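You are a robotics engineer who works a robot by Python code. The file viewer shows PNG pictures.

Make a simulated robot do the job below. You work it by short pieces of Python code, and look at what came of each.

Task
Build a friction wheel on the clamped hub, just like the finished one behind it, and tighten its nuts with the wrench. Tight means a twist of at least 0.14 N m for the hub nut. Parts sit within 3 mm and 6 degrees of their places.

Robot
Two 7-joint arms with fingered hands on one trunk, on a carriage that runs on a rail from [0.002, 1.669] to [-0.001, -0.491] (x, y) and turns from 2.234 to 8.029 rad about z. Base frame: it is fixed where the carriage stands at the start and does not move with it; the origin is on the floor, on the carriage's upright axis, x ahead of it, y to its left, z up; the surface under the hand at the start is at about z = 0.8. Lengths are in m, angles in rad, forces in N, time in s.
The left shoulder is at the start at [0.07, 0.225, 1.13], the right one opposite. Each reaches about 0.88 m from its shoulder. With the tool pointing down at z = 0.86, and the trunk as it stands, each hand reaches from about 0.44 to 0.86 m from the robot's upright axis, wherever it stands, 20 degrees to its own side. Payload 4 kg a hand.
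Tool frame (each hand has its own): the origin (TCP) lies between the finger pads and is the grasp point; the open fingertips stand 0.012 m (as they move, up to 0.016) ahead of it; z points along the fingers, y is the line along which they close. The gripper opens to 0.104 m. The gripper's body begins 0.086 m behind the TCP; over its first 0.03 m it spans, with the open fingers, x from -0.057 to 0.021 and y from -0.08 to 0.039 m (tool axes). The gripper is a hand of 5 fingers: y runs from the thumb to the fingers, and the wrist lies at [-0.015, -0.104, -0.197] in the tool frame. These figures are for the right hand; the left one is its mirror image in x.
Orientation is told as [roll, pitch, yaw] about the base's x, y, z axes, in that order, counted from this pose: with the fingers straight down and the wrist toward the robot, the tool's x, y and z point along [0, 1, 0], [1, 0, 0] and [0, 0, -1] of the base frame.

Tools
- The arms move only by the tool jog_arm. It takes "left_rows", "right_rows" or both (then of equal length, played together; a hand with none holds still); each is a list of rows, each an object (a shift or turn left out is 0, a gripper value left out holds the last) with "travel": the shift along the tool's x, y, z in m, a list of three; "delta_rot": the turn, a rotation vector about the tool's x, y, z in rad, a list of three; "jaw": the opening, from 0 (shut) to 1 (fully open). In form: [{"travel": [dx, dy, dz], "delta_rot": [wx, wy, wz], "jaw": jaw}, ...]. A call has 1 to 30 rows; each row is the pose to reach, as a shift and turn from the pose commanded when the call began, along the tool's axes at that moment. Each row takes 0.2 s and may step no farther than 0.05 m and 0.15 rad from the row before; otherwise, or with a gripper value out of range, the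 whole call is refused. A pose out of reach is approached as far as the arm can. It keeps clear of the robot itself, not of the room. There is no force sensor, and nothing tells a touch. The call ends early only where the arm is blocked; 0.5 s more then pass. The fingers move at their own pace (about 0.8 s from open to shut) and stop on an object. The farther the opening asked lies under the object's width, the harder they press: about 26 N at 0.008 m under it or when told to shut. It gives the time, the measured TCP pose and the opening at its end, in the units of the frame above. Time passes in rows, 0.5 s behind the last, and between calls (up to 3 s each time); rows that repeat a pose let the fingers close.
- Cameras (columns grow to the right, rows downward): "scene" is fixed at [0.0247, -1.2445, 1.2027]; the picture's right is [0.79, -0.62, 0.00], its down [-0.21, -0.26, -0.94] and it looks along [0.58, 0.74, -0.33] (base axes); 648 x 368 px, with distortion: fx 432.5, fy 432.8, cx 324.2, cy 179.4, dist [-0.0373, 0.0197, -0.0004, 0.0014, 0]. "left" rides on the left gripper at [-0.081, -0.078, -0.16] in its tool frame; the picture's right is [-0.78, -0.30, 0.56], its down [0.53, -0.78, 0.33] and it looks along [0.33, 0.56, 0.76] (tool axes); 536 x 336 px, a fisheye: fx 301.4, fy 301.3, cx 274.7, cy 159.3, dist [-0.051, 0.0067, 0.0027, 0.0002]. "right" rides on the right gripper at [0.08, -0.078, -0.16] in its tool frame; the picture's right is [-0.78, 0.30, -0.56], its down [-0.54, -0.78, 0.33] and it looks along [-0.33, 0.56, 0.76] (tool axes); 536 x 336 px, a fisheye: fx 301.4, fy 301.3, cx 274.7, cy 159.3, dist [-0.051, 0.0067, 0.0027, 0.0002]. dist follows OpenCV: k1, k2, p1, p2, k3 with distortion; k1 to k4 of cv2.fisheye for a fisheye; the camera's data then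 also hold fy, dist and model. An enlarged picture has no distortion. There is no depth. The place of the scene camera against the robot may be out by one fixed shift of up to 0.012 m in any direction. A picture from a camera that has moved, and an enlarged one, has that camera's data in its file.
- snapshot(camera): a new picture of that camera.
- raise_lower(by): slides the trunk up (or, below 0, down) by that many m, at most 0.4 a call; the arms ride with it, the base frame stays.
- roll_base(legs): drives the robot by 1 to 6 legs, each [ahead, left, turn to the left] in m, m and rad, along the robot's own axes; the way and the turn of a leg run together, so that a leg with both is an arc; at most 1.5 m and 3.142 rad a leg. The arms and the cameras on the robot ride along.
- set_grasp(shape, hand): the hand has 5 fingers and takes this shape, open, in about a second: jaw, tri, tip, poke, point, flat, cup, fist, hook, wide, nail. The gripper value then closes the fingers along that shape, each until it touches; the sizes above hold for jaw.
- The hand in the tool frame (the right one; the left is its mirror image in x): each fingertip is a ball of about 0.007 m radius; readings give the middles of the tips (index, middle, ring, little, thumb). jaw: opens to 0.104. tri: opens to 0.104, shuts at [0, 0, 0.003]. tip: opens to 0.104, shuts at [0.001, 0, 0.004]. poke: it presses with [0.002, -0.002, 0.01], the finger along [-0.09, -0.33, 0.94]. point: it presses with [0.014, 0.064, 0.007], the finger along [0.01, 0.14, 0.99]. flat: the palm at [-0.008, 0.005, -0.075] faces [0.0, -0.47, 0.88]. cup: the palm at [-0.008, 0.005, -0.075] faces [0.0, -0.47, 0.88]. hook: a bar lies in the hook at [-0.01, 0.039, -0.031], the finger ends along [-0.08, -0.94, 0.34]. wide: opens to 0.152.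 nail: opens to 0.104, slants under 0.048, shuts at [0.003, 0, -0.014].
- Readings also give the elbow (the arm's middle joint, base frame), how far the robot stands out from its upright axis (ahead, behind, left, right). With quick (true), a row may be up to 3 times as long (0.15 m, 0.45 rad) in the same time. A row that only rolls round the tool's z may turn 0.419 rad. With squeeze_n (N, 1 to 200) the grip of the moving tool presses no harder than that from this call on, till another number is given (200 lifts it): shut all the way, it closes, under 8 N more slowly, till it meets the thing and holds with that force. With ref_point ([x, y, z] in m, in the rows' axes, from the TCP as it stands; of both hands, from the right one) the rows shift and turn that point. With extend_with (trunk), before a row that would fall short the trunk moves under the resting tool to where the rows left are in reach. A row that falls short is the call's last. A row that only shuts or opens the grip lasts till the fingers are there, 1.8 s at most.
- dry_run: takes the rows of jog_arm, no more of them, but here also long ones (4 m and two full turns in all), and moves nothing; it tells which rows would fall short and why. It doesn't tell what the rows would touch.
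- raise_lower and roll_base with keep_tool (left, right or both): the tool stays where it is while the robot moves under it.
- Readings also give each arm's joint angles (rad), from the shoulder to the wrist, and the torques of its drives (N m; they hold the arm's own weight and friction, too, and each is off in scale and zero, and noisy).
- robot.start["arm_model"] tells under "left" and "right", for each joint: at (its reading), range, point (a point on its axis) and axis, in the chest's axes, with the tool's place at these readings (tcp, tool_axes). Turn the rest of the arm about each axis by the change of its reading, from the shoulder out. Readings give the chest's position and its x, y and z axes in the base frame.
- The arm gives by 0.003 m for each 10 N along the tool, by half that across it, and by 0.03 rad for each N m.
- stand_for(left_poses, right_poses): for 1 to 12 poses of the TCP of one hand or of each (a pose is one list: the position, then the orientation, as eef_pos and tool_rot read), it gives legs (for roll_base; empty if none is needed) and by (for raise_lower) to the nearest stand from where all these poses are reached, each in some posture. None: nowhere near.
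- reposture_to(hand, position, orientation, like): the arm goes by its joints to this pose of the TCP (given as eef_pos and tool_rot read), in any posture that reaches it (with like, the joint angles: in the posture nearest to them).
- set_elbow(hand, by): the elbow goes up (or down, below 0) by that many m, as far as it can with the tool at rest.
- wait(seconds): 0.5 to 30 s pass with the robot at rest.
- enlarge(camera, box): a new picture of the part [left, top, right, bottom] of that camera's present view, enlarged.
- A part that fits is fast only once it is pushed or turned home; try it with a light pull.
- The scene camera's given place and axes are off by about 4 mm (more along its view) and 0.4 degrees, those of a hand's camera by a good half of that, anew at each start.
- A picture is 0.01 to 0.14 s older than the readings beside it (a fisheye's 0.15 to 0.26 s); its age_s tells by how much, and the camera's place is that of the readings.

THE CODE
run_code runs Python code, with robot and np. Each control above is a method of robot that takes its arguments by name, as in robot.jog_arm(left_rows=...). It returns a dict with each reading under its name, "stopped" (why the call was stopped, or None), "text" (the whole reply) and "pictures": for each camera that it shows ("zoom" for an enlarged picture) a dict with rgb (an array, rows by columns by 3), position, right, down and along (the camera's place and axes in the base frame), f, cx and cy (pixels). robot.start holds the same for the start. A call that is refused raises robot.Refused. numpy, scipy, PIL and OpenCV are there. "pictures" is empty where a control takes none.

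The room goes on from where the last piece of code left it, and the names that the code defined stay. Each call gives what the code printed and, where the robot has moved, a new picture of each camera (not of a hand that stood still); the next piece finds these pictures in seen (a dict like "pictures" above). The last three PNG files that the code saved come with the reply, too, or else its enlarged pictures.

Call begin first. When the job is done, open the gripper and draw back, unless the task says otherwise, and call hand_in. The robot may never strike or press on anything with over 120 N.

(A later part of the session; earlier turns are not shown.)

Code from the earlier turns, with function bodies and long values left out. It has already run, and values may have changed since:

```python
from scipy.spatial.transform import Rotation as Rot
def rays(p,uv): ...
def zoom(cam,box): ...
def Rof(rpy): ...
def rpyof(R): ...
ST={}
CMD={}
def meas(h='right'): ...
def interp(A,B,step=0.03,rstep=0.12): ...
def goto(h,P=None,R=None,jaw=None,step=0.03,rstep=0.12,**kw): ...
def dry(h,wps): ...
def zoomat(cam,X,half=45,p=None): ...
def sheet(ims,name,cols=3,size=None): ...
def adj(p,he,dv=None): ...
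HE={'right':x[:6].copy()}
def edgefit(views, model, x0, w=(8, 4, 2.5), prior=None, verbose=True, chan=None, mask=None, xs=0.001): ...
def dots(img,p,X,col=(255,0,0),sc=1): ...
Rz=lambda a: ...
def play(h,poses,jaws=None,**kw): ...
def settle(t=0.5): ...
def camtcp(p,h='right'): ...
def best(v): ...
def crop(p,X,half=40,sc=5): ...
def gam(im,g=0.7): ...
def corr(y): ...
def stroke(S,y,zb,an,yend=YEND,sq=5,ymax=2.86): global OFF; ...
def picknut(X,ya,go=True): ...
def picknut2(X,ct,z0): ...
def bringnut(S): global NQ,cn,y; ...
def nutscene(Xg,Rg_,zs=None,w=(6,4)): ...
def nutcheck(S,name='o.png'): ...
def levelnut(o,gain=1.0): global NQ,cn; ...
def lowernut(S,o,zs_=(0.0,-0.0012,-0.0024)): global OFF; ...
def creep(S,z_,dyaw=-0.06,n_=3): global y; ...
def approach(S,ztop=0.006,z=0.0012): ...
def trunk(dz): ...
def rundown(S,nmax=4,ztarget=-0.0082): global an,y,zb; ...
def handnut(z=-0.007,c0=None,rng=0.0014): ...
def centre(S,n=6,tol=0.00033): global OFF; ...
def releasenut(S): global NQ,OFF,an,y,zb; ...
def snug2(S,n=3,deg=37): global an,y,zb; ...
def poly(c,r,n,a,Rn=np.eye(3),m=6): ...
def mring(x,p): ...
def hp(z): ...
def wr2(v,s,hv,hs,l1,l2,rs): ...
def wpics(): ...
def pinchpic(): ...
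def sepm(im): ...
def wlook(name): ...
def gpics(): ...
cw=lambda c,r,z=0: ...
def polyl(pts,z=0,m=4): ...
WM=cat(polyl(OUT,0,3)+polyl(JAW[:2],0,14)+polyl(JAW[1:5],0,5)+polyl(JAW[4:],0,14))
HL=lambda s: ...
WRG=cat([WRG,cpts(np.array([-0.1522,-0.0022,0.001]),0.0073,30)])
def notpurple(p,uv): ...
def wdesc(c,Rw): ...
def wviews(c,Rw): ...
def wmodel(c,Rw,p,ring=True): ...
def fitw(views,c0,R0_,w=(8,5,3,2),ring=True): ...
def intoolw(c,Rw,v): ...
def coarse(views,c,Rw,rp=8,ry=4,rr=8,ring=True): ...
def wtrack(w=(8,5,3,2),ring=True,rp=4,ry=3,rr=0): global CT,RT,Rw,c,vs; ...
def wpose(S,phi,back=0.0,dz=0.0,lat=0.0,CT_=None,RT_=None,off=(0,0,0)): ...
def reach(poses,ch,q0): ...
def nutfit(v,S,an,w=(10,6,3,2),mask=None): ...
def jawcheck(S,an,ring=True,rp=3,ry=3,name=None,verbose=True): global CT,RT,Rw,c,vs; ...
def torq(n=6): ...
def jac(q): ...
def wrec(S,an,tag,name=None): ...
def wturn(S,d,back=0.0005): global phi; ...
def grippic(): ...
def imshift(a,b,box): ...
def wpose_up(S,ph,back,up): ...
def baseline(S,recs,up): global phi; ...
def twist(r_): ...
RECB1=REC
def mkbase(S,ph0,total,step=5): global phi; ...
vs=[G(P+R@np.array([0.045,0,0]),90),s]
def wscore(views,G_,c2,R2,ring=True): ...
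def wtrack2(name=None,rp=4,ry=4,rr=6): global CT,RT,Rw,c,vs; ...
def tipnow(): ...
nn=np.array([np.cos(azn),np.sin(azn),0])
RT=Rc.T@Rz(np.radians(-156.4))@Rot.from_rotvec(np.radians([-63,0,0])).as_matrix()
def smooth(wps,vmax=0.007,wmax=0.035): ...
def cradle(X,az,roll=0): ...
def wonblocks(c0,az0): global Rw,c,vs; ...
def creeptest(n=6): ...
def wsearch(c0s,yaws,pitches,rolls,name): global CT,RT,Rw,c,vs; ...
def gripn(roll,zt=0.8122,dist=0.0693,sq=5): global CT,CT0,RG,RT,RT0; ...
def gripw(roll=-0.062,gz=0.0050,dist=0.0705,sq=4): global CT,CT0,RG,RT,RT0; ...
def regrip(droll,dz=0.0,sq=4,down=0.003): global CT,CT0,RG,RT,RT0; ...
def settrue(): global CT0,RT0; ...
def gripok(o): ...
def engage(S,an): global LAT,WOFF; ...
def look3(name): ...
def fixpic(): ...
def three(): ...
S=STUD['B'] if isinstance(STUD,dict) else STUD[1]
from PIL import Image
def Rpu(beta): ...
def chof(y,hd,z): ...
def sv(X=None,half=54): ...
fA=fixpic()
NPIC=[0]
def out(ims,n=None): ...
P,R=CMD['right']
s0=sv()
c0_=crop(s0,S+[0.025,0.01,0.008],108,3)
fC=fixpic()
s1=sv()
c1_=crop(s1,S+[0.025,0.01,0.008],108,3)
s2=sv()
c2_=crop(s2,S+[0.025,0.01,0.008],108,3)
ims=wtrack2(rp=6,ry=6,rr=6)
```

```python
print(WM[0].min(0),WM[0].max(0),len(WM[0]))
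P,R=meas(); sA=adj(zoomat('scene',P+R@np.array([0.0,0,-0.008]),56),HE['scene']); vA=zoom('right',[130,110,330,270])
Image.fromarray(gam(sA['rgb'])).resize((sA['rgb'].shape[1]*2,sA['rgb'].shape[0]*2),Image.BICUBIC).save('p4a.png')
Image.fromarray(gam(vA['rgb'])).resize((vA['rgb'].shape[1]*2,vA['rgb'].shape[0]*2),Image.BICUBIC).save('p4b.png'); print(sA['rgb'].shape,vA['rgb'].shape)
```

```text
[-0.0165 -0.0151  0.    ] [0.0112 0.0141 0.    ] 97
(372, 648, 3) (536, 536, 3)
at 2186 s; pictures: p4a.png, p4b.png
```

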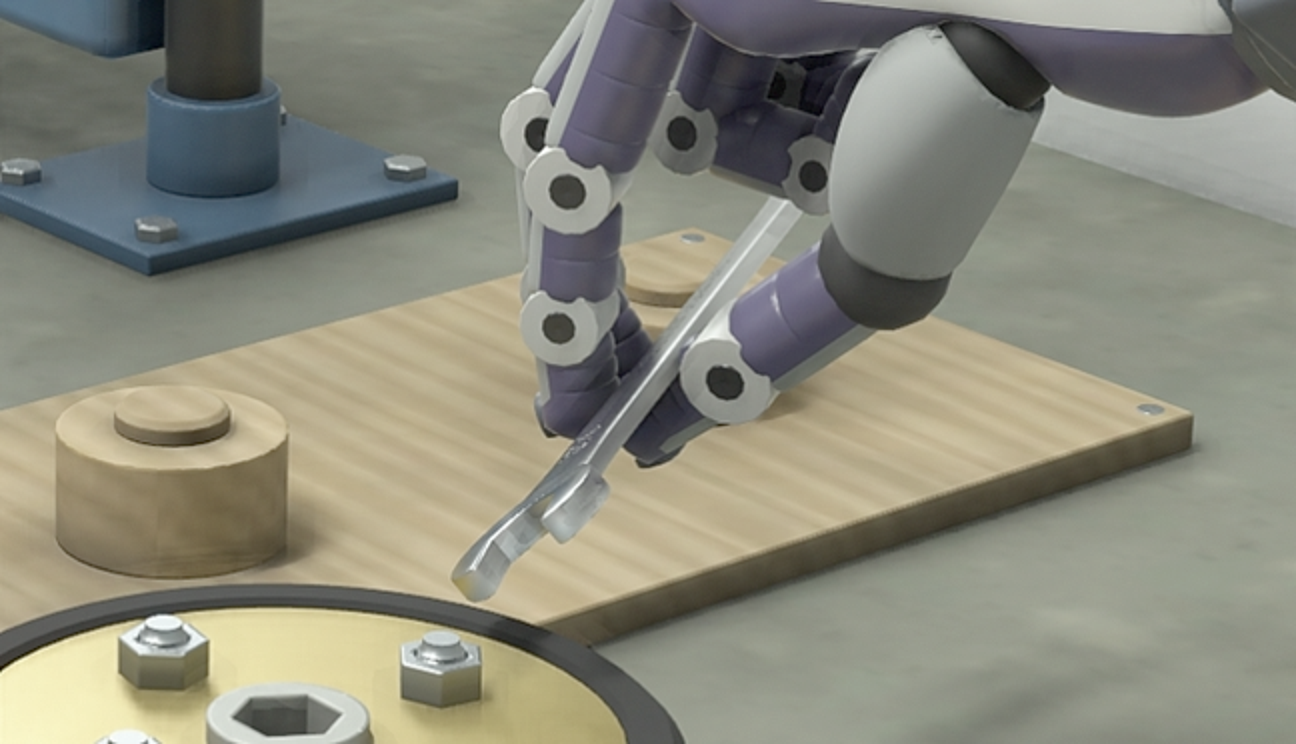

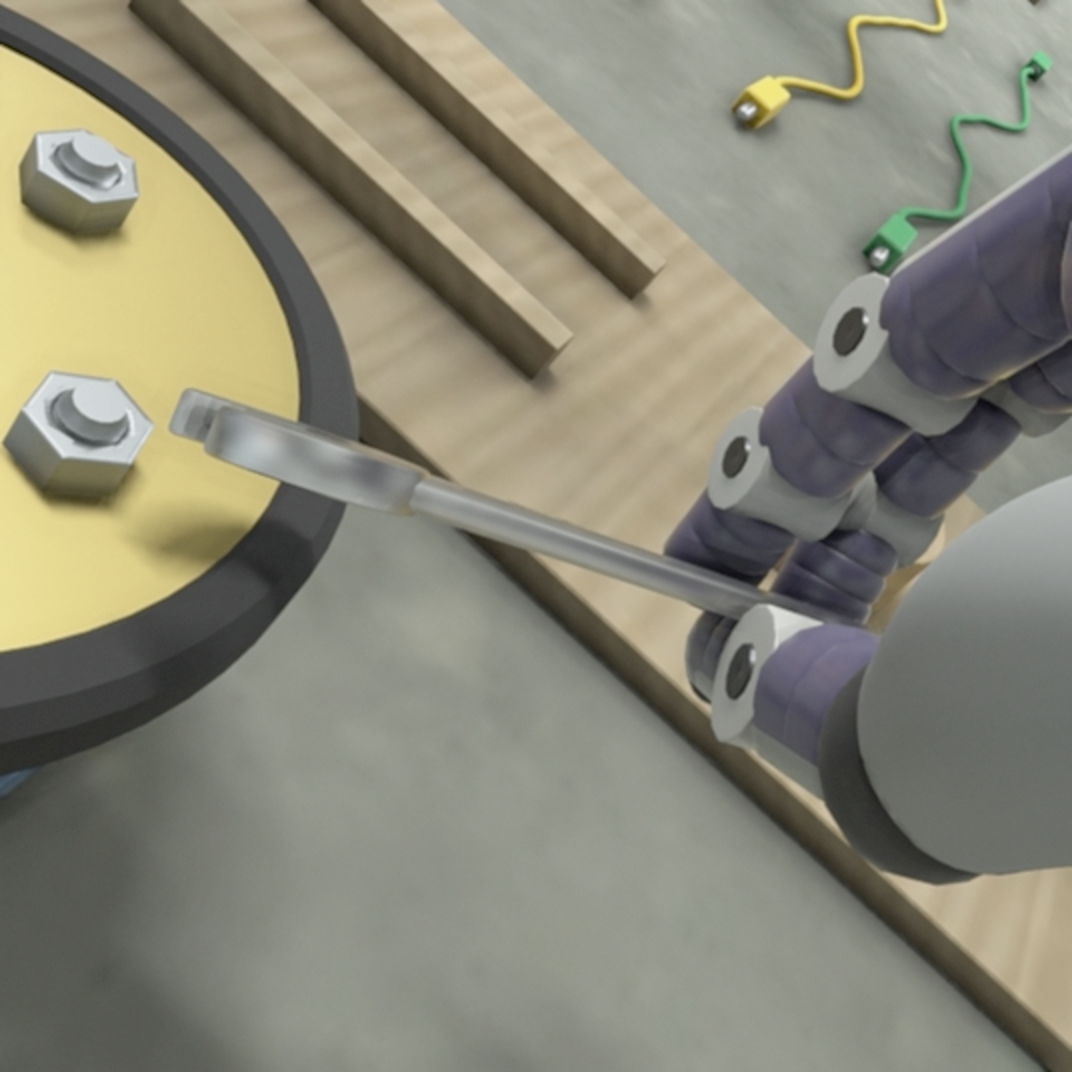

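```python
def plane(p,a,b):
    d=rays(p,[a,b]); n=np.cross(d[0],d[1]); return n/np.linalg.norm(n),p['position']
def axis2(p1,a1,b1,p2,a2,b2):
    n1,o1=plane(p1,a1,b1); n2,o2=plane(p2,a2,b2)
    pts=[]
    for uv in (a2,b2):
        d=rays(p2,uv)[0]; t=((o1-o2)@n1)/(d@n1); pts.append(o2+t*d)
    return np.array(pts),np.degrees(np.arccos(abs(n1@n2))),n2
pts,ang,n2=axis2(sA,(587/2,461/2),(776/2,213/2),vA,(415/2,493/2),(740/2,598/2))
Pc,Rc_=camtcp(vA); print(pts,ang); print(((pts-Pc)@Rc_*1000).round(1)); d=pts[0]-pts[1]; d/=np.linalg.norm(d); print('az',np.degrees(np.arctan2(d[1],d[0]))%360,'pitch',np.degrees(np.arcsin(d[2])),'n',n2,Rc_.T@n2, Rc_.T@d)
print(Pc,meas()[0],rpyof(Rc_))
```

```text
[[ 0.5527 -0.6853  0.8953]
 [ 0.5897 -0.6666  0.9016]] 13.272732674669703
[[ 51.9 -14.2  -6.5]
 [ 10.9  -6.4 -10.8]]
az 206.86049683985766 pitch -8.640932896712746 n [ 0.4102 -0.5705 -0.7115] [-0.2107 -0.9131  0.349 ] [ 0.9771 -0.1863  0.1024]
[ 0.5963 -0.6532  0.8944] [ 0.5984 -0.6536  0.893 ] [ 0.0251 -0.4432  1.9027]
at 2186 s; pictures: none, as the robot has not moved
```

```python
HT=np.array([0,-0.0043,-0.011])
P,R=CMD['right']; X=P+R@HT; az=np.radians(207); ax=np.array([np.cos(az),np.sin(az),0]); side=np.array([-ax[1],ax[0],0])
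Q=Rot.from_rotvec(ax*np.radians(16)).as_matrix()@Rot.from_rotvec(-side*np.radians(5)).as_matrix()
R2=Q@R; print(rpyof(R2), (Q@d), 'normal',Q@n2)
fD=fixpic()
play('right',smooth([(X-R2@HT,R2)],)); settle()
s2=sv(); c2_=crop(s2,S+[0.025,0.01,0.012],108,3); print(out([gam(c2_['rgb']),gam(fD),gam(fixpic())]),ST['right_opening'],meas()[0])
```

```text
[ 0.0666 -0.1578  1.8783] [-0.8823 -0.4666 -0.0617] normal [ 0.4322 -0.7513 -0.4988]
p4.png 0.0022 [ 0.5986 -0.656   0.8899]
at 2190 s; pictures: scene, right, p4.png
```

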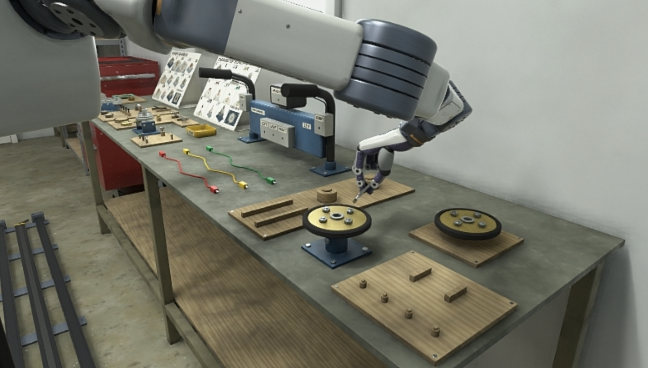

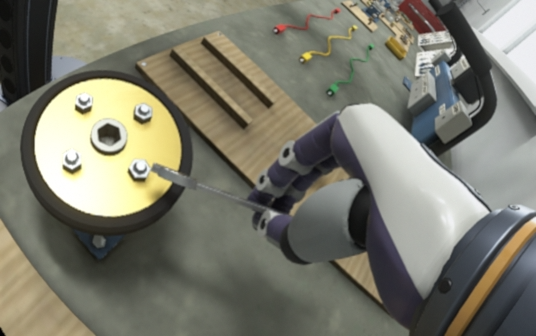

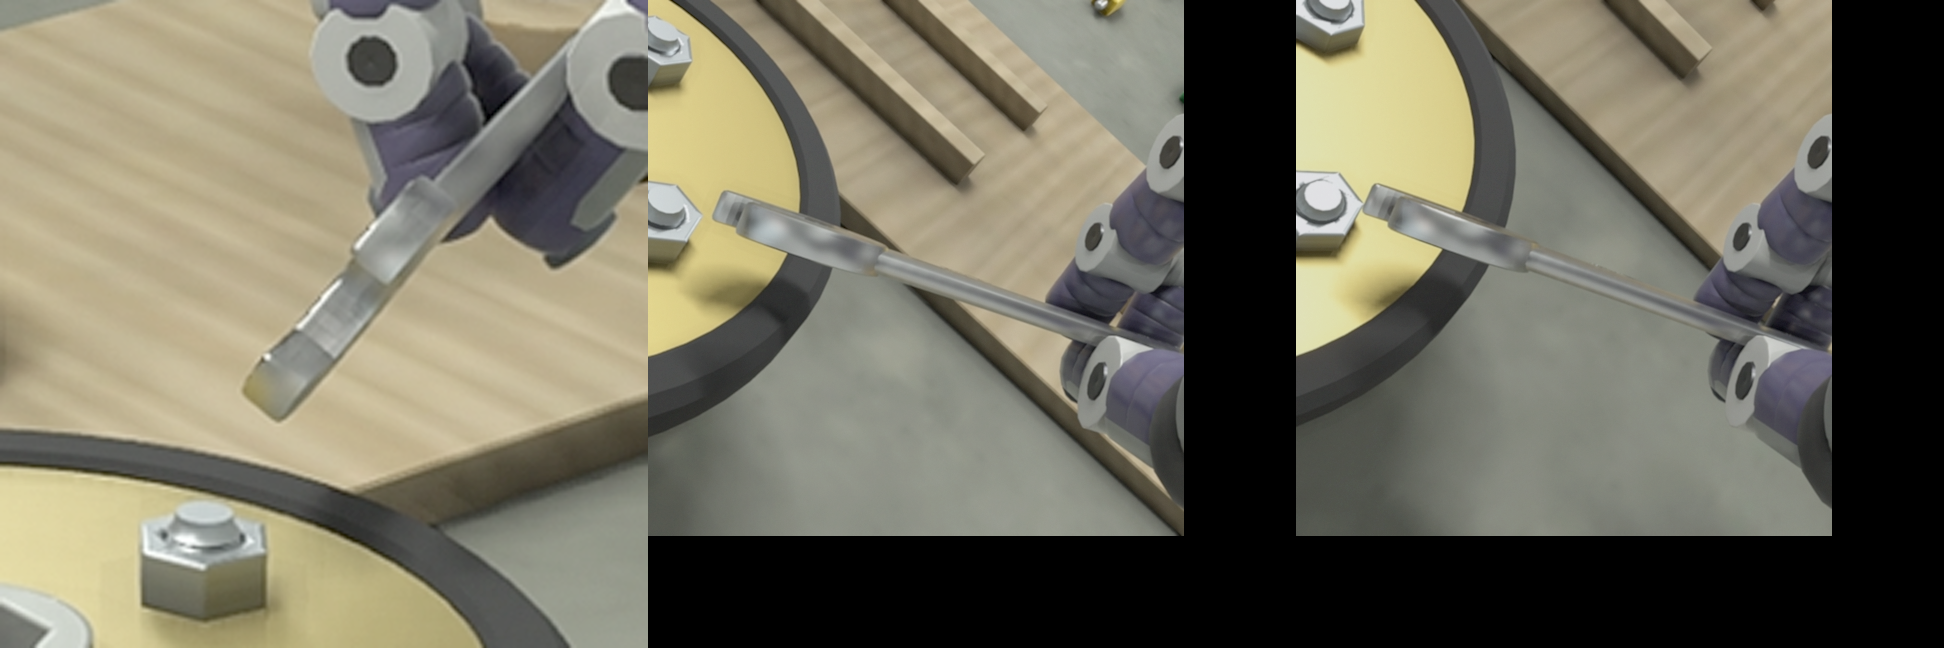

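View /workdir/runs/start0/p4.png

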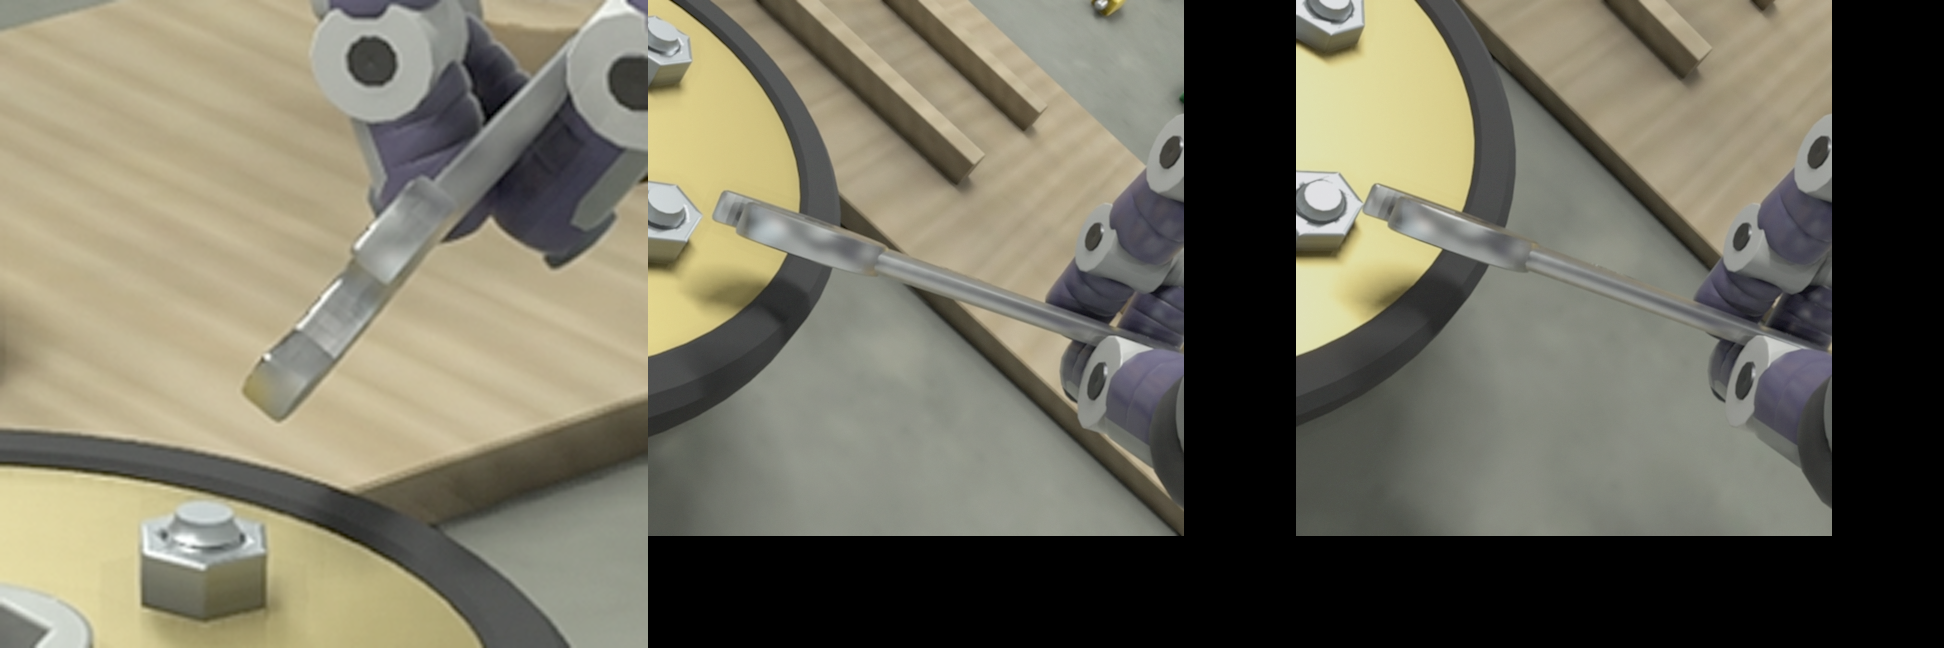

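```python
P,R=CMD['right']; Rcar=R.copy(); X0=P+R@HT; az0=207.9
def cpose(X,az,Rb=None): 
    R=Rz(np.radians(az-az0))@(Rcar if Rb is None else Rb); return np.array(X)-R@HT,R
wps=[cpose(X0+[0,-0.003,0.012],az0),cpose([0.575,-0.78,0.912],240),cpose([0.5344,-0.893,0.89],270),cpose([0.5344,-0.893,0.850],270)]
print(dry('right',wps+[cpose([0.5344,-0.893,0.83],270)])[:300])
ps=smooth(wps); print(len(ps))
```

```text
every row is in reach
right fingertips at the last pose, as now bent (base frame): [[0.52, -0.902, 0.819], [0.521, -0.886, 0.818], [0.547, -0.869, 0.879], [0.55, -0.857, 0.884], [0.531, -0.896, 0.818]]
64
at 2190 s; pictures: scene
```

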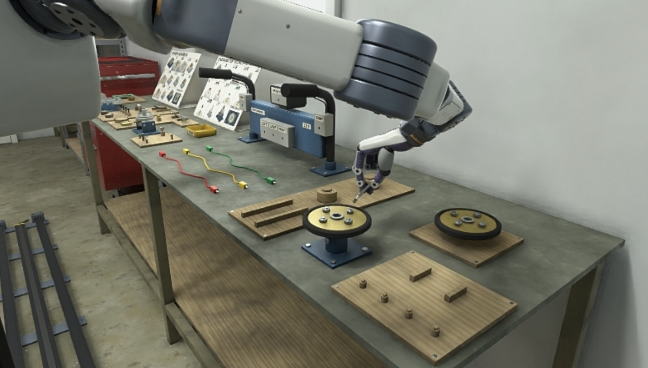

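```python
def gentle(wps,nmax=28,v=0.0005*14):
    ps=[]; cur=CMD['right']
    for P,R in wps: ps+=interp(cur,(P,R),0.0005,0.0025); cur=(P,R)
    N=len(ps); k=int(np.ceil((N/14*1.35)/(nmax-6)))
    for i in range(k):
        seg=ps[N*i//k:N*(i+1)//k]; M=len(seg); n=int(M/14*1.35)+6; t=np.arange(1,n+1)/n
        vel=np.minimum(1,np.minimum(t,1-t+1/n)/0.25); s=np.cumsum(vel); s=np.clip(np.round(s/s[-1]*M).astype(int)-1,0,M-1)
        play('right',[seg[j] for j in s])
gentle(wps); settle()
P,R=meas(); sB=adj(zoomat('scene',P+R@np.array([0.0,0,0.0]),75),HE['scene'])
print(out([gam(sB['rgb']),gam(fixpic())]),ST['right_opening'],P)
```

```text
p5.png 0.0022 [ 0.526  -0.8946  0.8404]
at 2206 s; pictures: scene, right, p5.png
```

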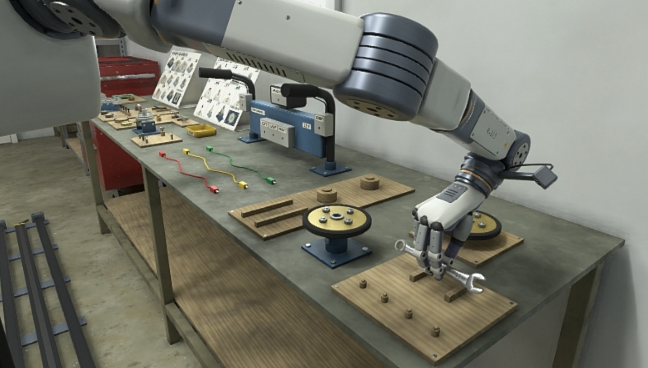

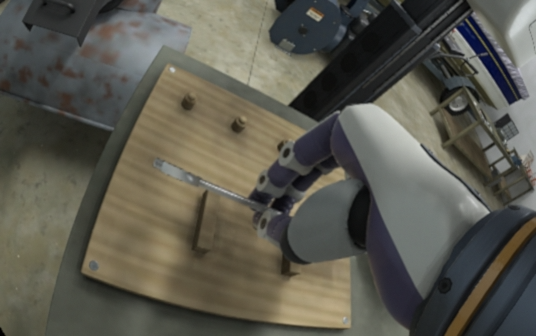

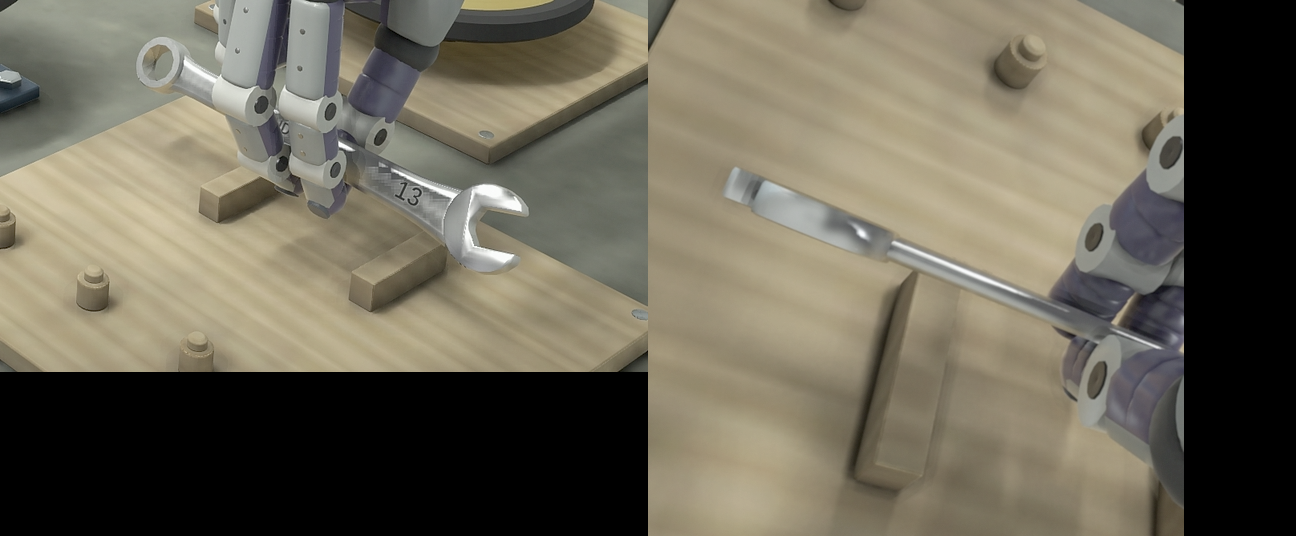

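```python
from scipy.optimize import least_squares
vB=zoom('right',[140,110,290,260]); sB=adj(zoomat('scene',P+R@np.array([0.0,0,-0.008]),56),HE['scene'])
Image.fromarray(gam(sB['rgb'])).resize((1296,744),Image.BICUBIC).save('p6a.png')
```

```text
at 2206 s; pictures: p6a.png
```

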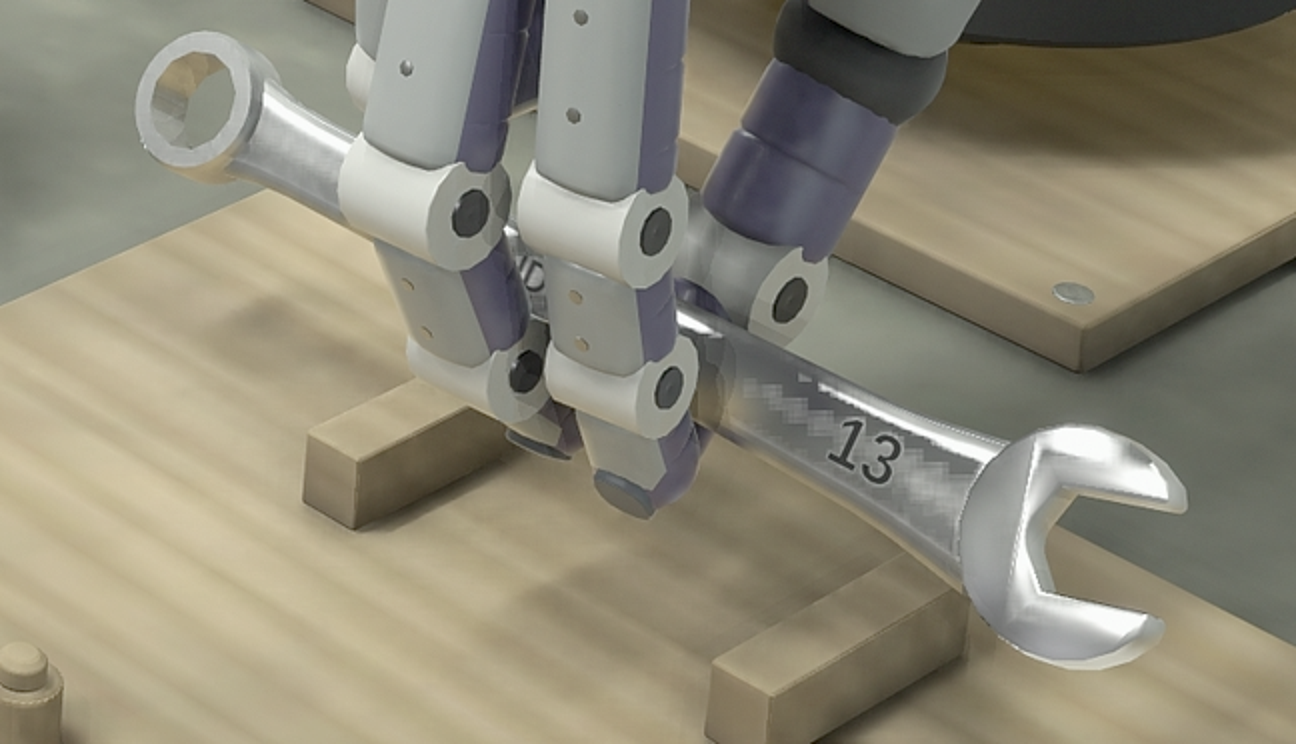

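```python
n_,o_=plane(vB,(742-648,186),(1100-648,326))  # mid plane
def hit(p,uv,n,o,off=0):
    d=rays(p,uv)[0]; return p['position']+d*((o+n*off-p['position'])@n)/(d@n)
if n_[2]<0: n_=-n_
cj=hit(sB,(1112/2,552/2),n_,o_,0.003); cr=hit(sB,(193/2,100/2),n_,o_,0.0035); print(n_,cj,cr,np.linalg.norm(cj-cr),WRG[0].mean(0))
ex=(cj-cr)/np.linalg.norm(cj-cr); Rw=np.c_[ex,np.cross(n_,ex),n_]; rr_=WRG[0].mean(0); Rw=Rw@Rz(np.arctan2(rr_[1],-rr_[0])); c=cj.copy()
m=lambda x,p:wmodel(x[:3],Rot.from_rotvec(x[3:6]).as_matrix()@Rw,p,True)
x=edgefit([sB],m,np.r_[c,0,0,0],w=(8,5,3,2),mask=notpurple,prior=lambda x:np.r_[(x[:3]-c)@n_/0.0002,np.cross(x[3:6],n_)/0.01],xs=[1e-3]*3+[0.02]*3)
im=dots(gam(sB['rgb']),sB,m(x,sB)[0]); c=x[:3]; Rw=Rot.from_rotvec(x[3:6]).as_matrix()@Rw; print(wdesc(c,Rw))
Pc,Rc_=camtcp(vB); CT,RT=intoolw(c,Rw,vB); print('CT',CT*1000,'handle67',(CT+RT@np.array([-0.067,-0.0026,-0.003]))*1000, RT.round(3)); print(c+Rw@np.array([-0.067,-0.0026,-0.003]),Pc)
print(out([im]))
```

```text
[-0.8461  0.0197  0.5326] [ 0.5257 -0.9647  0.8527] [ 0.5267 -0.811   0.8494] 0.1537117459680199 [-0.1522 -0.0022  0.001 ]
n 168 med 0.45 inl 0.8
c [ 0.5255 -0.9635  0.8522] yaw -91.0 pitch(head up) 0.4 roll(+Y up) 56.4
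CT [ 68.407  -10.4925  -7.4291] handle67 [ 1.9039 -1.5549 -6.4705] [[ 0.987 -0.028  0.157]
 [-0.158 -0.404  0.902]
 [ 0.039 -0.914 -0.403]]
[ 0.5277 -0.8966  0.848 ] [ 0.5254 -0.8947  0.8417]
p6.png
at 2206 s; pictures: p6.png
```

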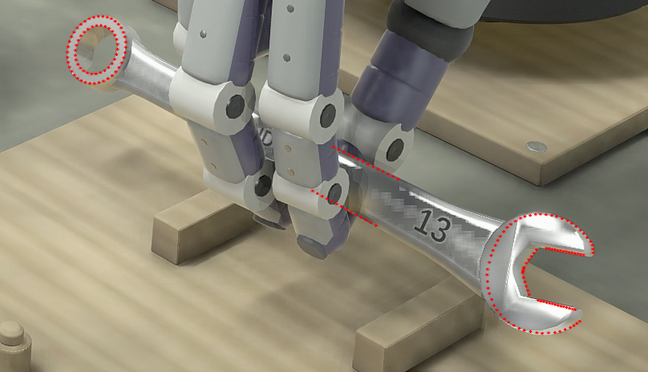

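```python
for r_ in RECB1[:3]: print(r_['tips']*1000, r_['g']*1000)
print(np.array(ST['right_fingertips'])*1000, np.array(ST['left_fingertips'])*1000, ST['left_opening'])
```

```text
[[  9.3  12.4   4.8]
 [ -9.   11.8   3.6]
 [ -0.4 -13.3   2.8]] [-0.1157  0.0982  4.8088]
[[  8.8  11.    4.1]
 [ -9.   11.8   3.6]
 [ -0.4 -13.3   2.8]] [-0.4048 -0.3441  4.1254]
[[  8.9  12.9   3.9]
 [ -9.5  11.7   4.9]
 [ -0.4 -13.3   2.8]] [-0.3522  0.6149  5.5796]
[[  8.    4.6   3.5]
 [ -7.6   6.1   2.8]
 [-24.5  -6.1 -62. ]
 [-36.9  -6.5 -68. ]
 [ -0.5  -3.7   2.2]] [[ -6.2  57.9   2.1]
 [ 10.8  58.9   4.7]
 [ 27.9  60.4   1. ]
 [ 42.4  57.8 -18.7]
 [  0.5 -59.1   1.5]] 0.1037
at 2206 s; pictures: none, as the robot has not moved
```

```python
HT=CT+RT@np.array([-0.068,-0.0026,-0.003]); print(HT)
P,R=CMD['right']; X=P+R@HT; print(X); offc=X-(c+Rw@np.array([-0.068,-0.0026,-0.003])); print('cmd-true',offc)
Q=Rot.from_rotvec(np.array([0,-1,0])*np.radians(11)).as_matrix(); R2=Rz(np.radians(1))@Q@R; print(rpyof(R2))
X2=np.array([0.5335,-0.893,0.838])+offc*[1,1,0]
gentle([(X2-R2@HT,R2)]); settle()
def edgefitw(half=56,show=True):
    global c,Rw,CT,RT,sB,vB
    P,R=meas(); vB=zoom('right',[140,110,290,260]); sB=adj(zoomat('scene',P+R@np.array([0.0,0,-0.005]),half),HE['scene'])
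    return [gam(sB['rgb']),gam(vB['rgb'])]
ims=edgefitw(); print(best(vB)[0],meas()[0],camtcp(vB)[0]); print(out(ims),ST['right_opening'])
```

```text
[ 0.0009 -0.0014 -0.0065]
[ 0.5307 -0.8936  0.8461]
cmd-true [ 0.003   0.002  -0.0019]
[0.0325 0.0312 2.9818]
[ 0.532  -0.8917  0.8324] [ 0.533  -0.8922  0.832 ] [ 0.5309 -0.8913  0.8329]
p7.png 0.0022
at 2210 s; pictures: scene, right, p7.png
```

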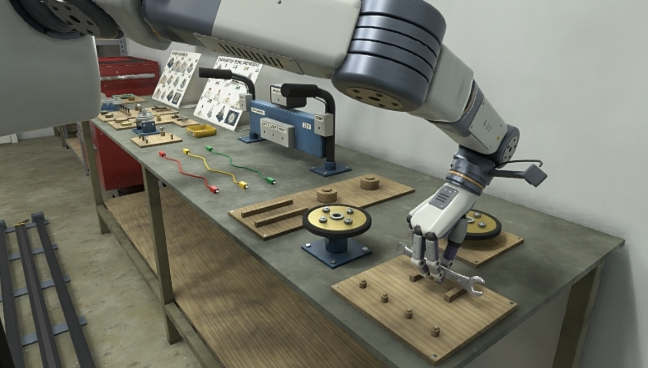

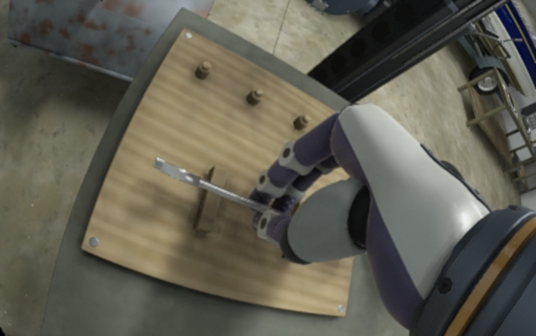

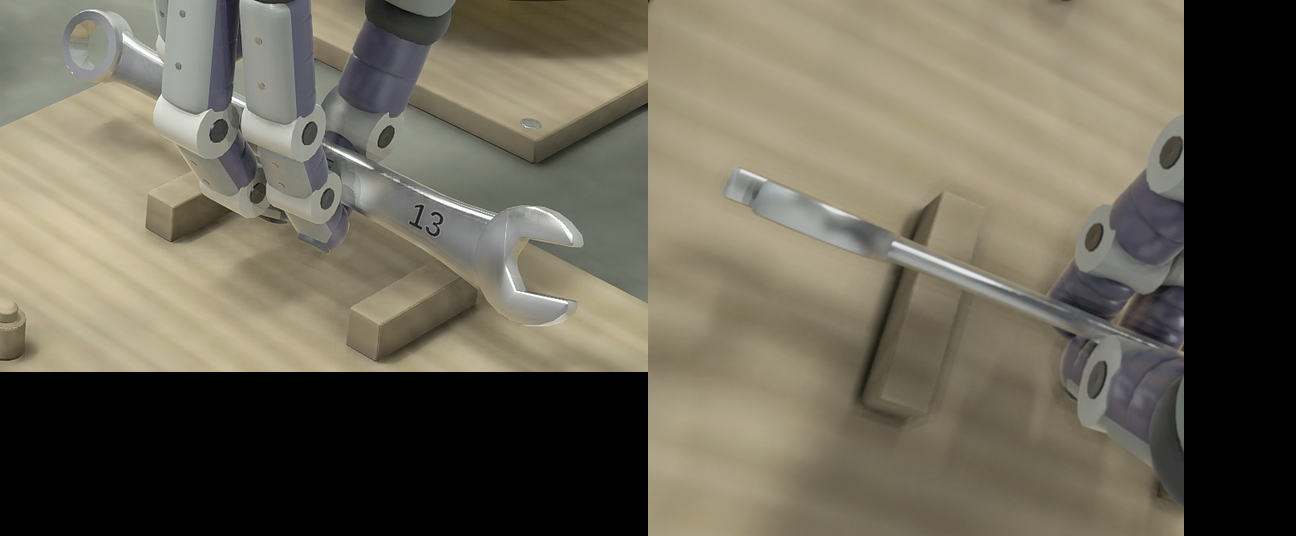

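```python
trunk(-0.0105); settle(); ims=edgefitw(); print(best(vB)[0],meas()[0],camtcp(vB)[0])
goto('right',jaw=0.055); settle(); ims+=edgefitw(); print(out(ims,2),ST['right_opening'],np.array(ST['right_fingertips'])[[0,1,4]]*1000)
```

```text
[ 0.5319 -0.8906  0.8224] [ 0.533  -0.8905  0.8218] [ 0.5308 -0.8907  0.823 ]
p8.png 0.0049 [[  8.3  10.    4.7]
 [ -9.1   9.1   4.2]
 [  0.3 -10.9   2.9]]
at 2212 s; pictures: scene, right, left, p8.png
```

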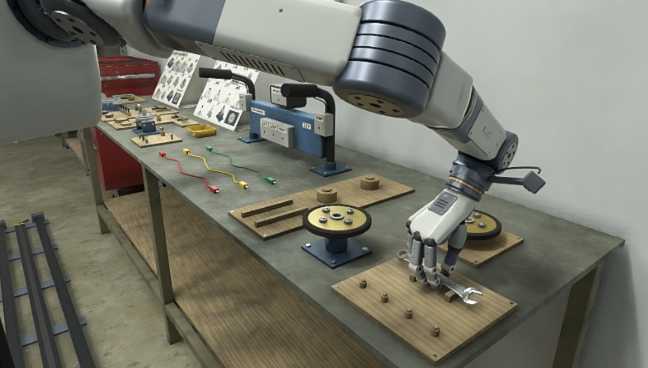

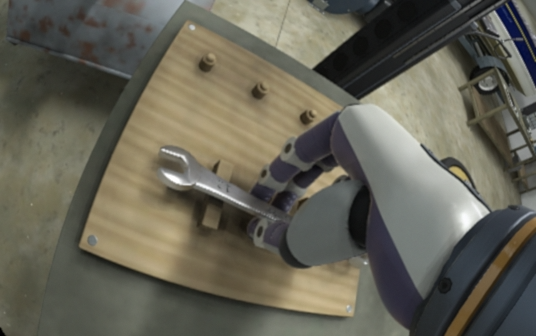

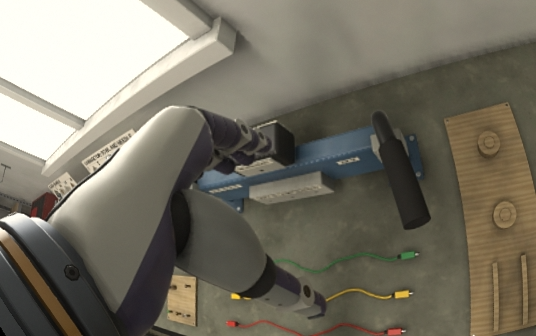

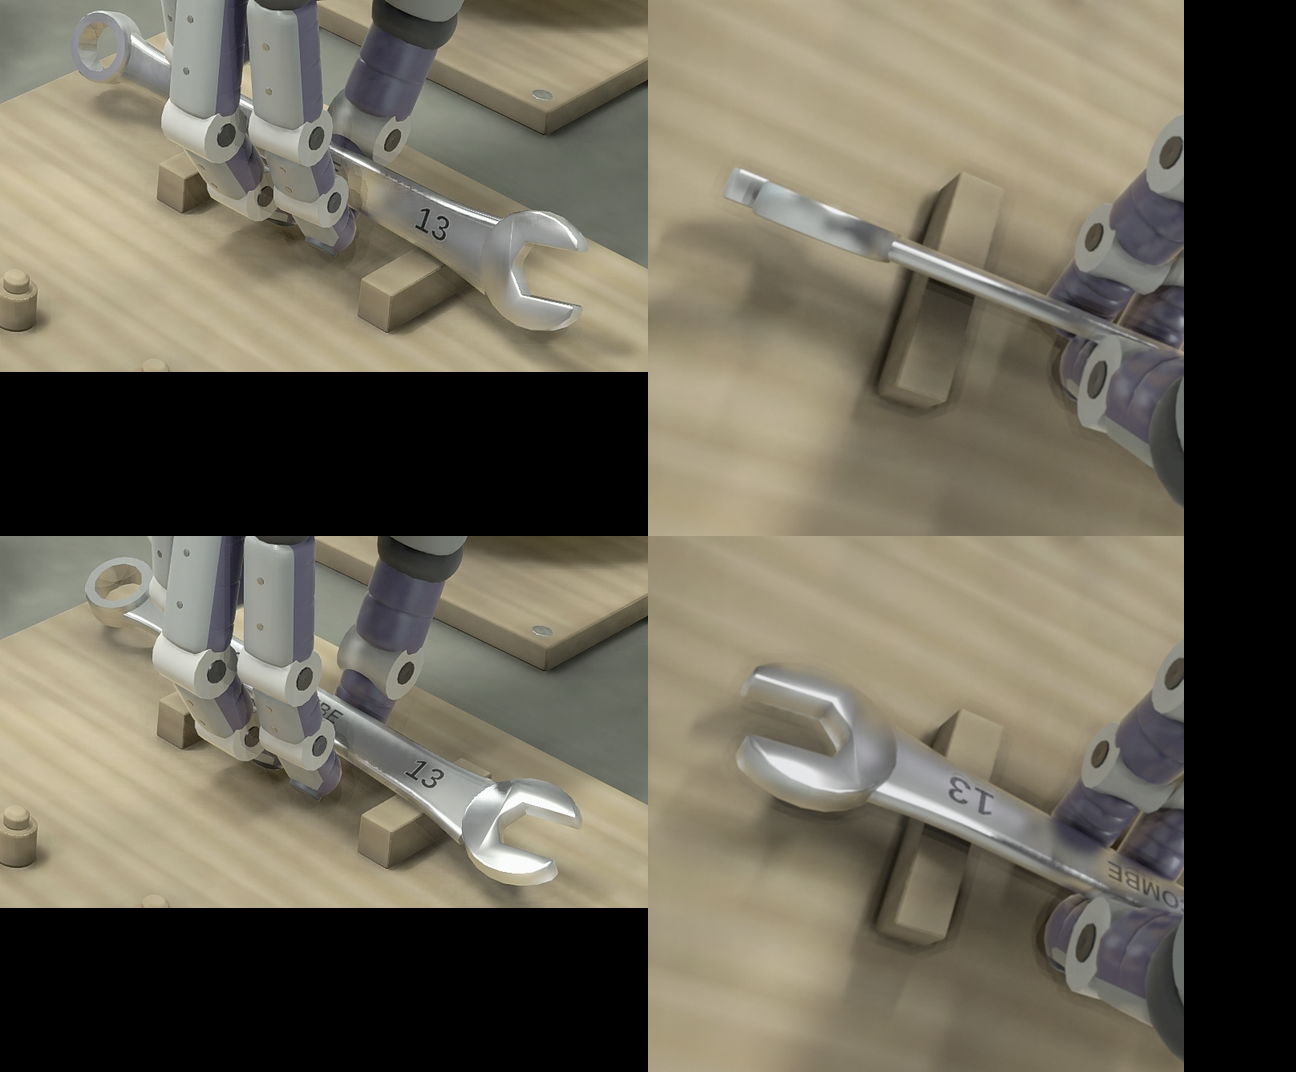

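```python
def wfit(c0,Rw0,rr=10,rp=2,ry=3):
    global c,Rw,vs,CT,RT
    vs=wviews(np.array(c0),Rw0); c,Rw=coarse(vs,np.array(c0),Rw0,rp,ry,rr); c,Rw,ims,d=fitw(vs,c,Rw,w=(12,8,5,3,2)); CT,RT=intoolw(c,Rw,vs[0])
    tips=np.array(ST['right_fingertips'])[[0,1,4]]; tw=(tips-CT)@RT-[0,-0.0026,-0.003]
    print(wdesc(c,Rw),'skew %.1f'%(d*1e3),'handle',(c+Rw@np.array([-0.068,-0.0026,-0.003])).round(4),'\n tips in wrench (idx,mid,thumb)',(tw*1000).round(1).tolist(),'open',ST['right_opening'])
    return [ims[0][80:452],ims[1]]
ims=wfit([0.532,-0.960,0.825],Rz(np.radians(270))@Rot.from_rotvec([np.radians(20),0,0]).as_matrix()); print(out(ims))
```

```text
c [ 0.5281 -0.9587  0.8271] yaw -95.3 pitch(head up) 0.5 roll(+Y up) 27.0 skew 1.1 handle [ 0.5335 -0.8909  0.8227] 
 tips in wrench (idx,mid,thumb) [[-60.6, -13.1, 0.5], [-77.9, -11.1, -0.3], [-67.2, 7.0, -7.2]] open 0.0049
p9.png
at 2212 s; pictures: p9.png
```

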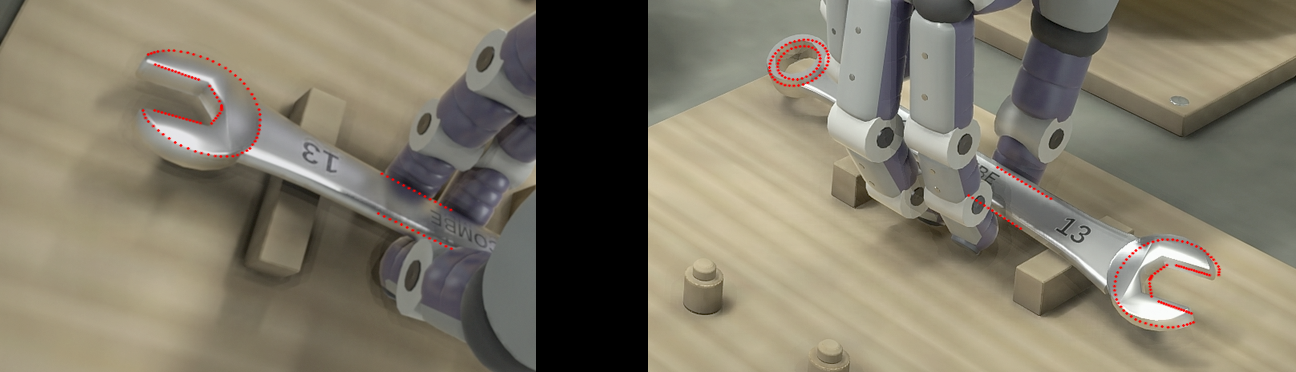

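```python
TH=np.array([0.0003,-0.0126,0.0029])
def Rhand(az,gam_): return Rof([0,0,np.radians(az-90)])@Rot.from_rotvec([-np.radians(gam_),0,0]).as_matrix()
def thpose(T,az,gam_): R=Rhand(az,gam_); return np.array(T)-R@TH,R
P,R=CMD['right']; T0=P+R@np.array([0.0003,-0.0109,0.0029]); print(T0,rpyof(R),rpyof(Rhand(264.7,20)))
for g in (10,20,30,40): print(g,dry('right',[thpose(T0,264.7,g*k/4) for k in range(1,5)]).split('\n')[0][:300])
print(ST['right_joint angles'])
```

```text
[ 0.5462 -0.8922  0.8184] [0.0325 0.0312 2.9818] [ 0.     -0.3491  3.0491]
10 every row is in reach
20 right hand would fall short: row 4 (row 4: joint 6, 7 at its end (1 is at the shoulder); short by 0.003 m and 0.105 rad; another posture of the arm reaches the last pose; with extend_with the robot looks for a place from which the rows are in reach)
30 right hand would fall short: row 3, 4 (row 3: joint 6, 7 at its end (1 is at the shoulder); short by 0.003 m and 0.14 rad; no clear posture reaches the last pose from here; it does with the tool turned by [-0.052, -0.524, 0.0] rad about the base axes; with extend_with the robot looks for a place fro
40 right hand would fall short: row 2, 3, 4 (row 2: joint 6, 7 at its end (1 is at the shoulder); short by 0.003 m and 0.105 rad; no clear posture reaches the last pose from here; with extend_with the robot looks for a place from which the rows are in reach)
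[0.894, 1.271, -1.351, 1.15, 1.772, -1.684, -2.777]
at 2212 s; pictures: scene
```

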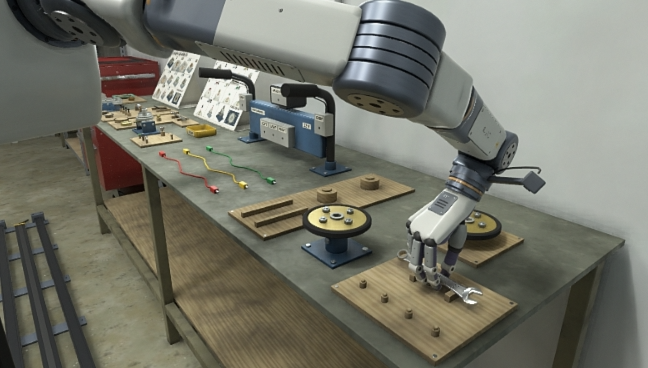

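```python
def rollpath(rho0,g0,al0,rho1,g1,n=8,r=6.2):
    # returns thumb centre shifts (u toward thumb side, w up) in m
    o=[]
    for k in range(n+1):
        rho=np.radians(rho0+(rho1-rho0)*k/n); g=np.radians(g0+(g1-g0)*k/n); dth=rho+g-np.radians(rho0+g0); f=r/(r+2.5)
        al=np.radians(al0)-f*dth
        y,z=(4+(r+2.5)*np.sin(al),-(r+2.5)*np.cos(al)) if al>0 else (4+r*al/f,-(r+2.5))
        o.append([-2.5*rho+(y+4)*np.cos(rho)-z*np.sin(rho),(y+4)*np.sin(rho)+z*np.cos(rho),np.degrees(g),np.degrees(rho),y])
    o=np.array(o); o[:,:2]-=o[0,:2]; return o
rp_=rollpath(29,-2,22,70,10); print(rp_.round(1))
goto('right',jaw=0.095); settle(); print(np.array(ST['right_fingertips'])[[0,1,4]]*1000)
P,R=CMD['right']; T0=P+R@TH; U=np.array([np.cos(np.radians(264.7+90)),np.sin(np.radians(264.7+90)),0])
def rpose(k):
    u,w,g=rp_[k,:3]; f=min(1,k/4); Rr=Rhand(260.8+3.9*f,g)@Rot.from_rotvec([0,(1-f)*-0.0325*0,0]).as_matrix(); T=T0+U*u*1e-3+[0,0,w*1e-3]; return T-Rr@TH,Rr
ps=[];cur=CMD['right']
for k in range(1,5): ps+=interp(cur,rpose(k),0.001,0.015); cur=rpose(k)
play('right',ps); settle()
ims=wfit(c,Rw@Rot.from_rotvec([np.radians(15),0,0]).as_matrix(),rr=15); print(out(ims+[gam(fixpic())]))
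```

```text
[[ 0.   0.  -2.  29.   7.3]
 [-0.6  0.7 -0.5 34.1  6.6]
 [-1.2  1.3  1.  39.2  5.9]
 [-1.8  1.9  2.5 44.4  5.2]
 [-2.5  2.4  4.  49.5  4.5]
 [-3.3  2.9  5.5 54.6  3.8]
 [-4.   3.3  7.  59.8  3. ]
 [-4.8  3.6  8.5 64.9  2.3]
 [-5.5  3.9 10.  70.   1.6]]
[[  8.1  12.2   3.9]
 [ -8.4  11.    2.8]
 [ -0.4 -13.2   1.9]]
c [ 0.5315 -0.9624  0.8282] yaw -91.1 pitch(head up) 1.1 roll(+Y up) 61.3 skew -1.4 handle [ 0.5342 -0.8945  0.8232] 
 tips in wrench (idx,mid,thumb) [[-61.3, -6.7, 14.4], [-81.0, -5.5, 11.7], [-69.3, 3.3, -3.6]] open 0.0091
p10.png
at 2217 s; pictures: scene, right, p10.png
```

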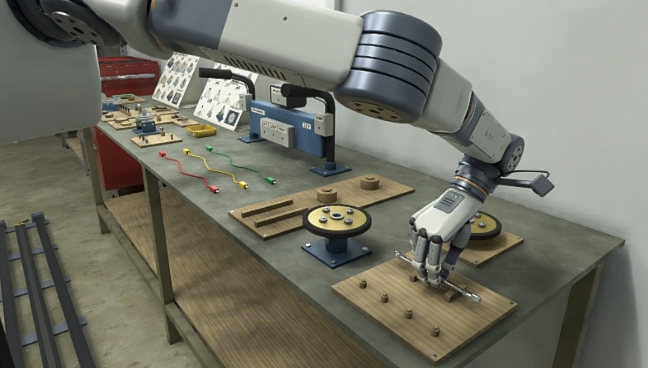

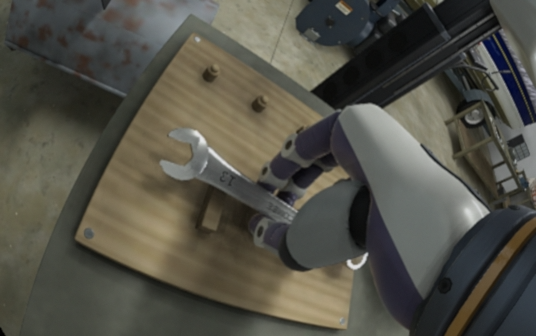

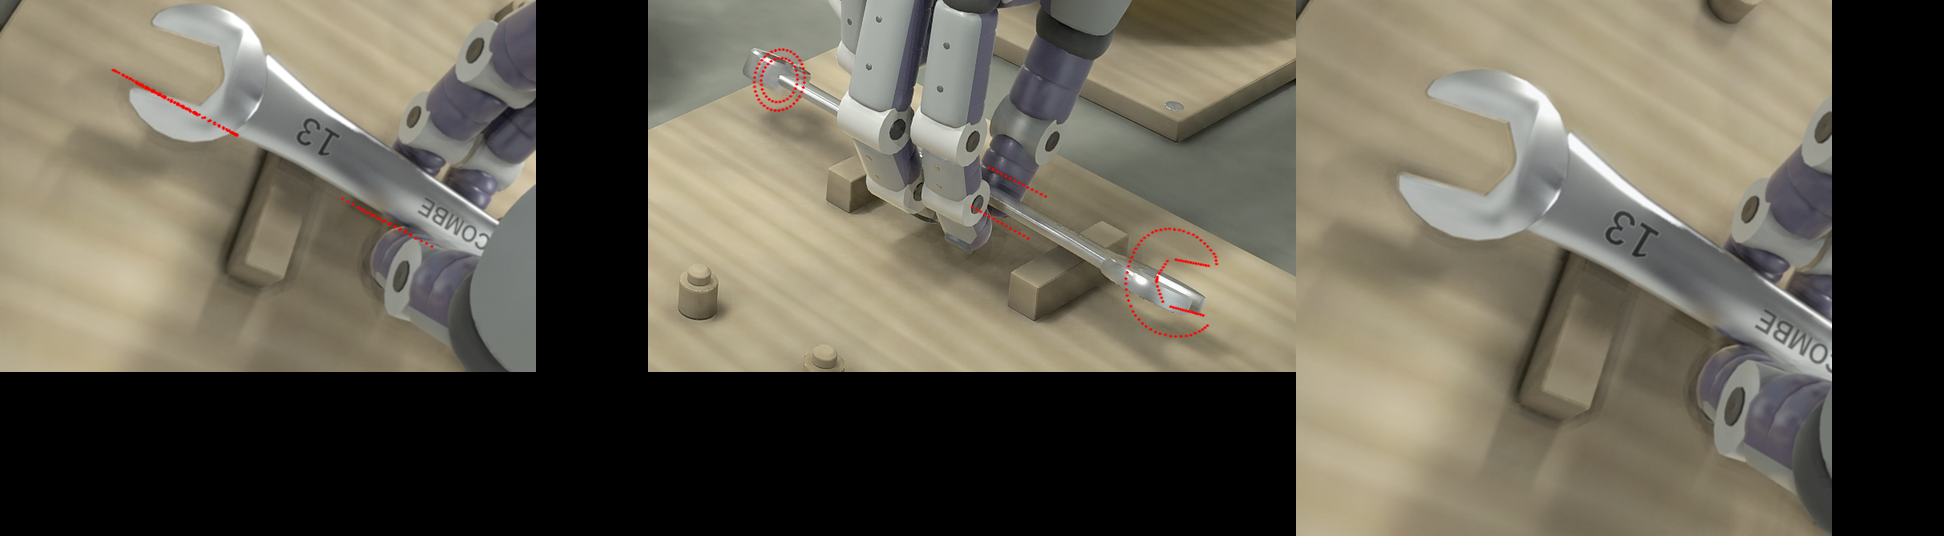

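```python
ims=wfit([0.531,-0.960,0.826],Rz(np.radians(267))@Rot.from_rotvec([np.radians(-30),0,0]).as_matrix(),rr=8,ry=5); print(out(ims)); print(best(vs[0])[0],rpyof(best(vs[0])[1]))
```

```text
c [ 0.5256 -0.9609  0.8324] yaw -93.9 pitch(head up) 4.4 roll(+Y up) -35.7 skew 1.8 handle [ 0.5264 -0.8931  0.8262] 
 tips in wrench (idx,mid,thumb) [[-59.8, -4.7, -6.4], [-79.6, -3.6, -4.6], [-68.8, 11.3, 5.9]] open 0.0091
p11.png
[ 0.5297 -0.8923  0.826 ] [-0.001  -0.0705  3.0479]
at 2217 s; pictures: p11.png
```

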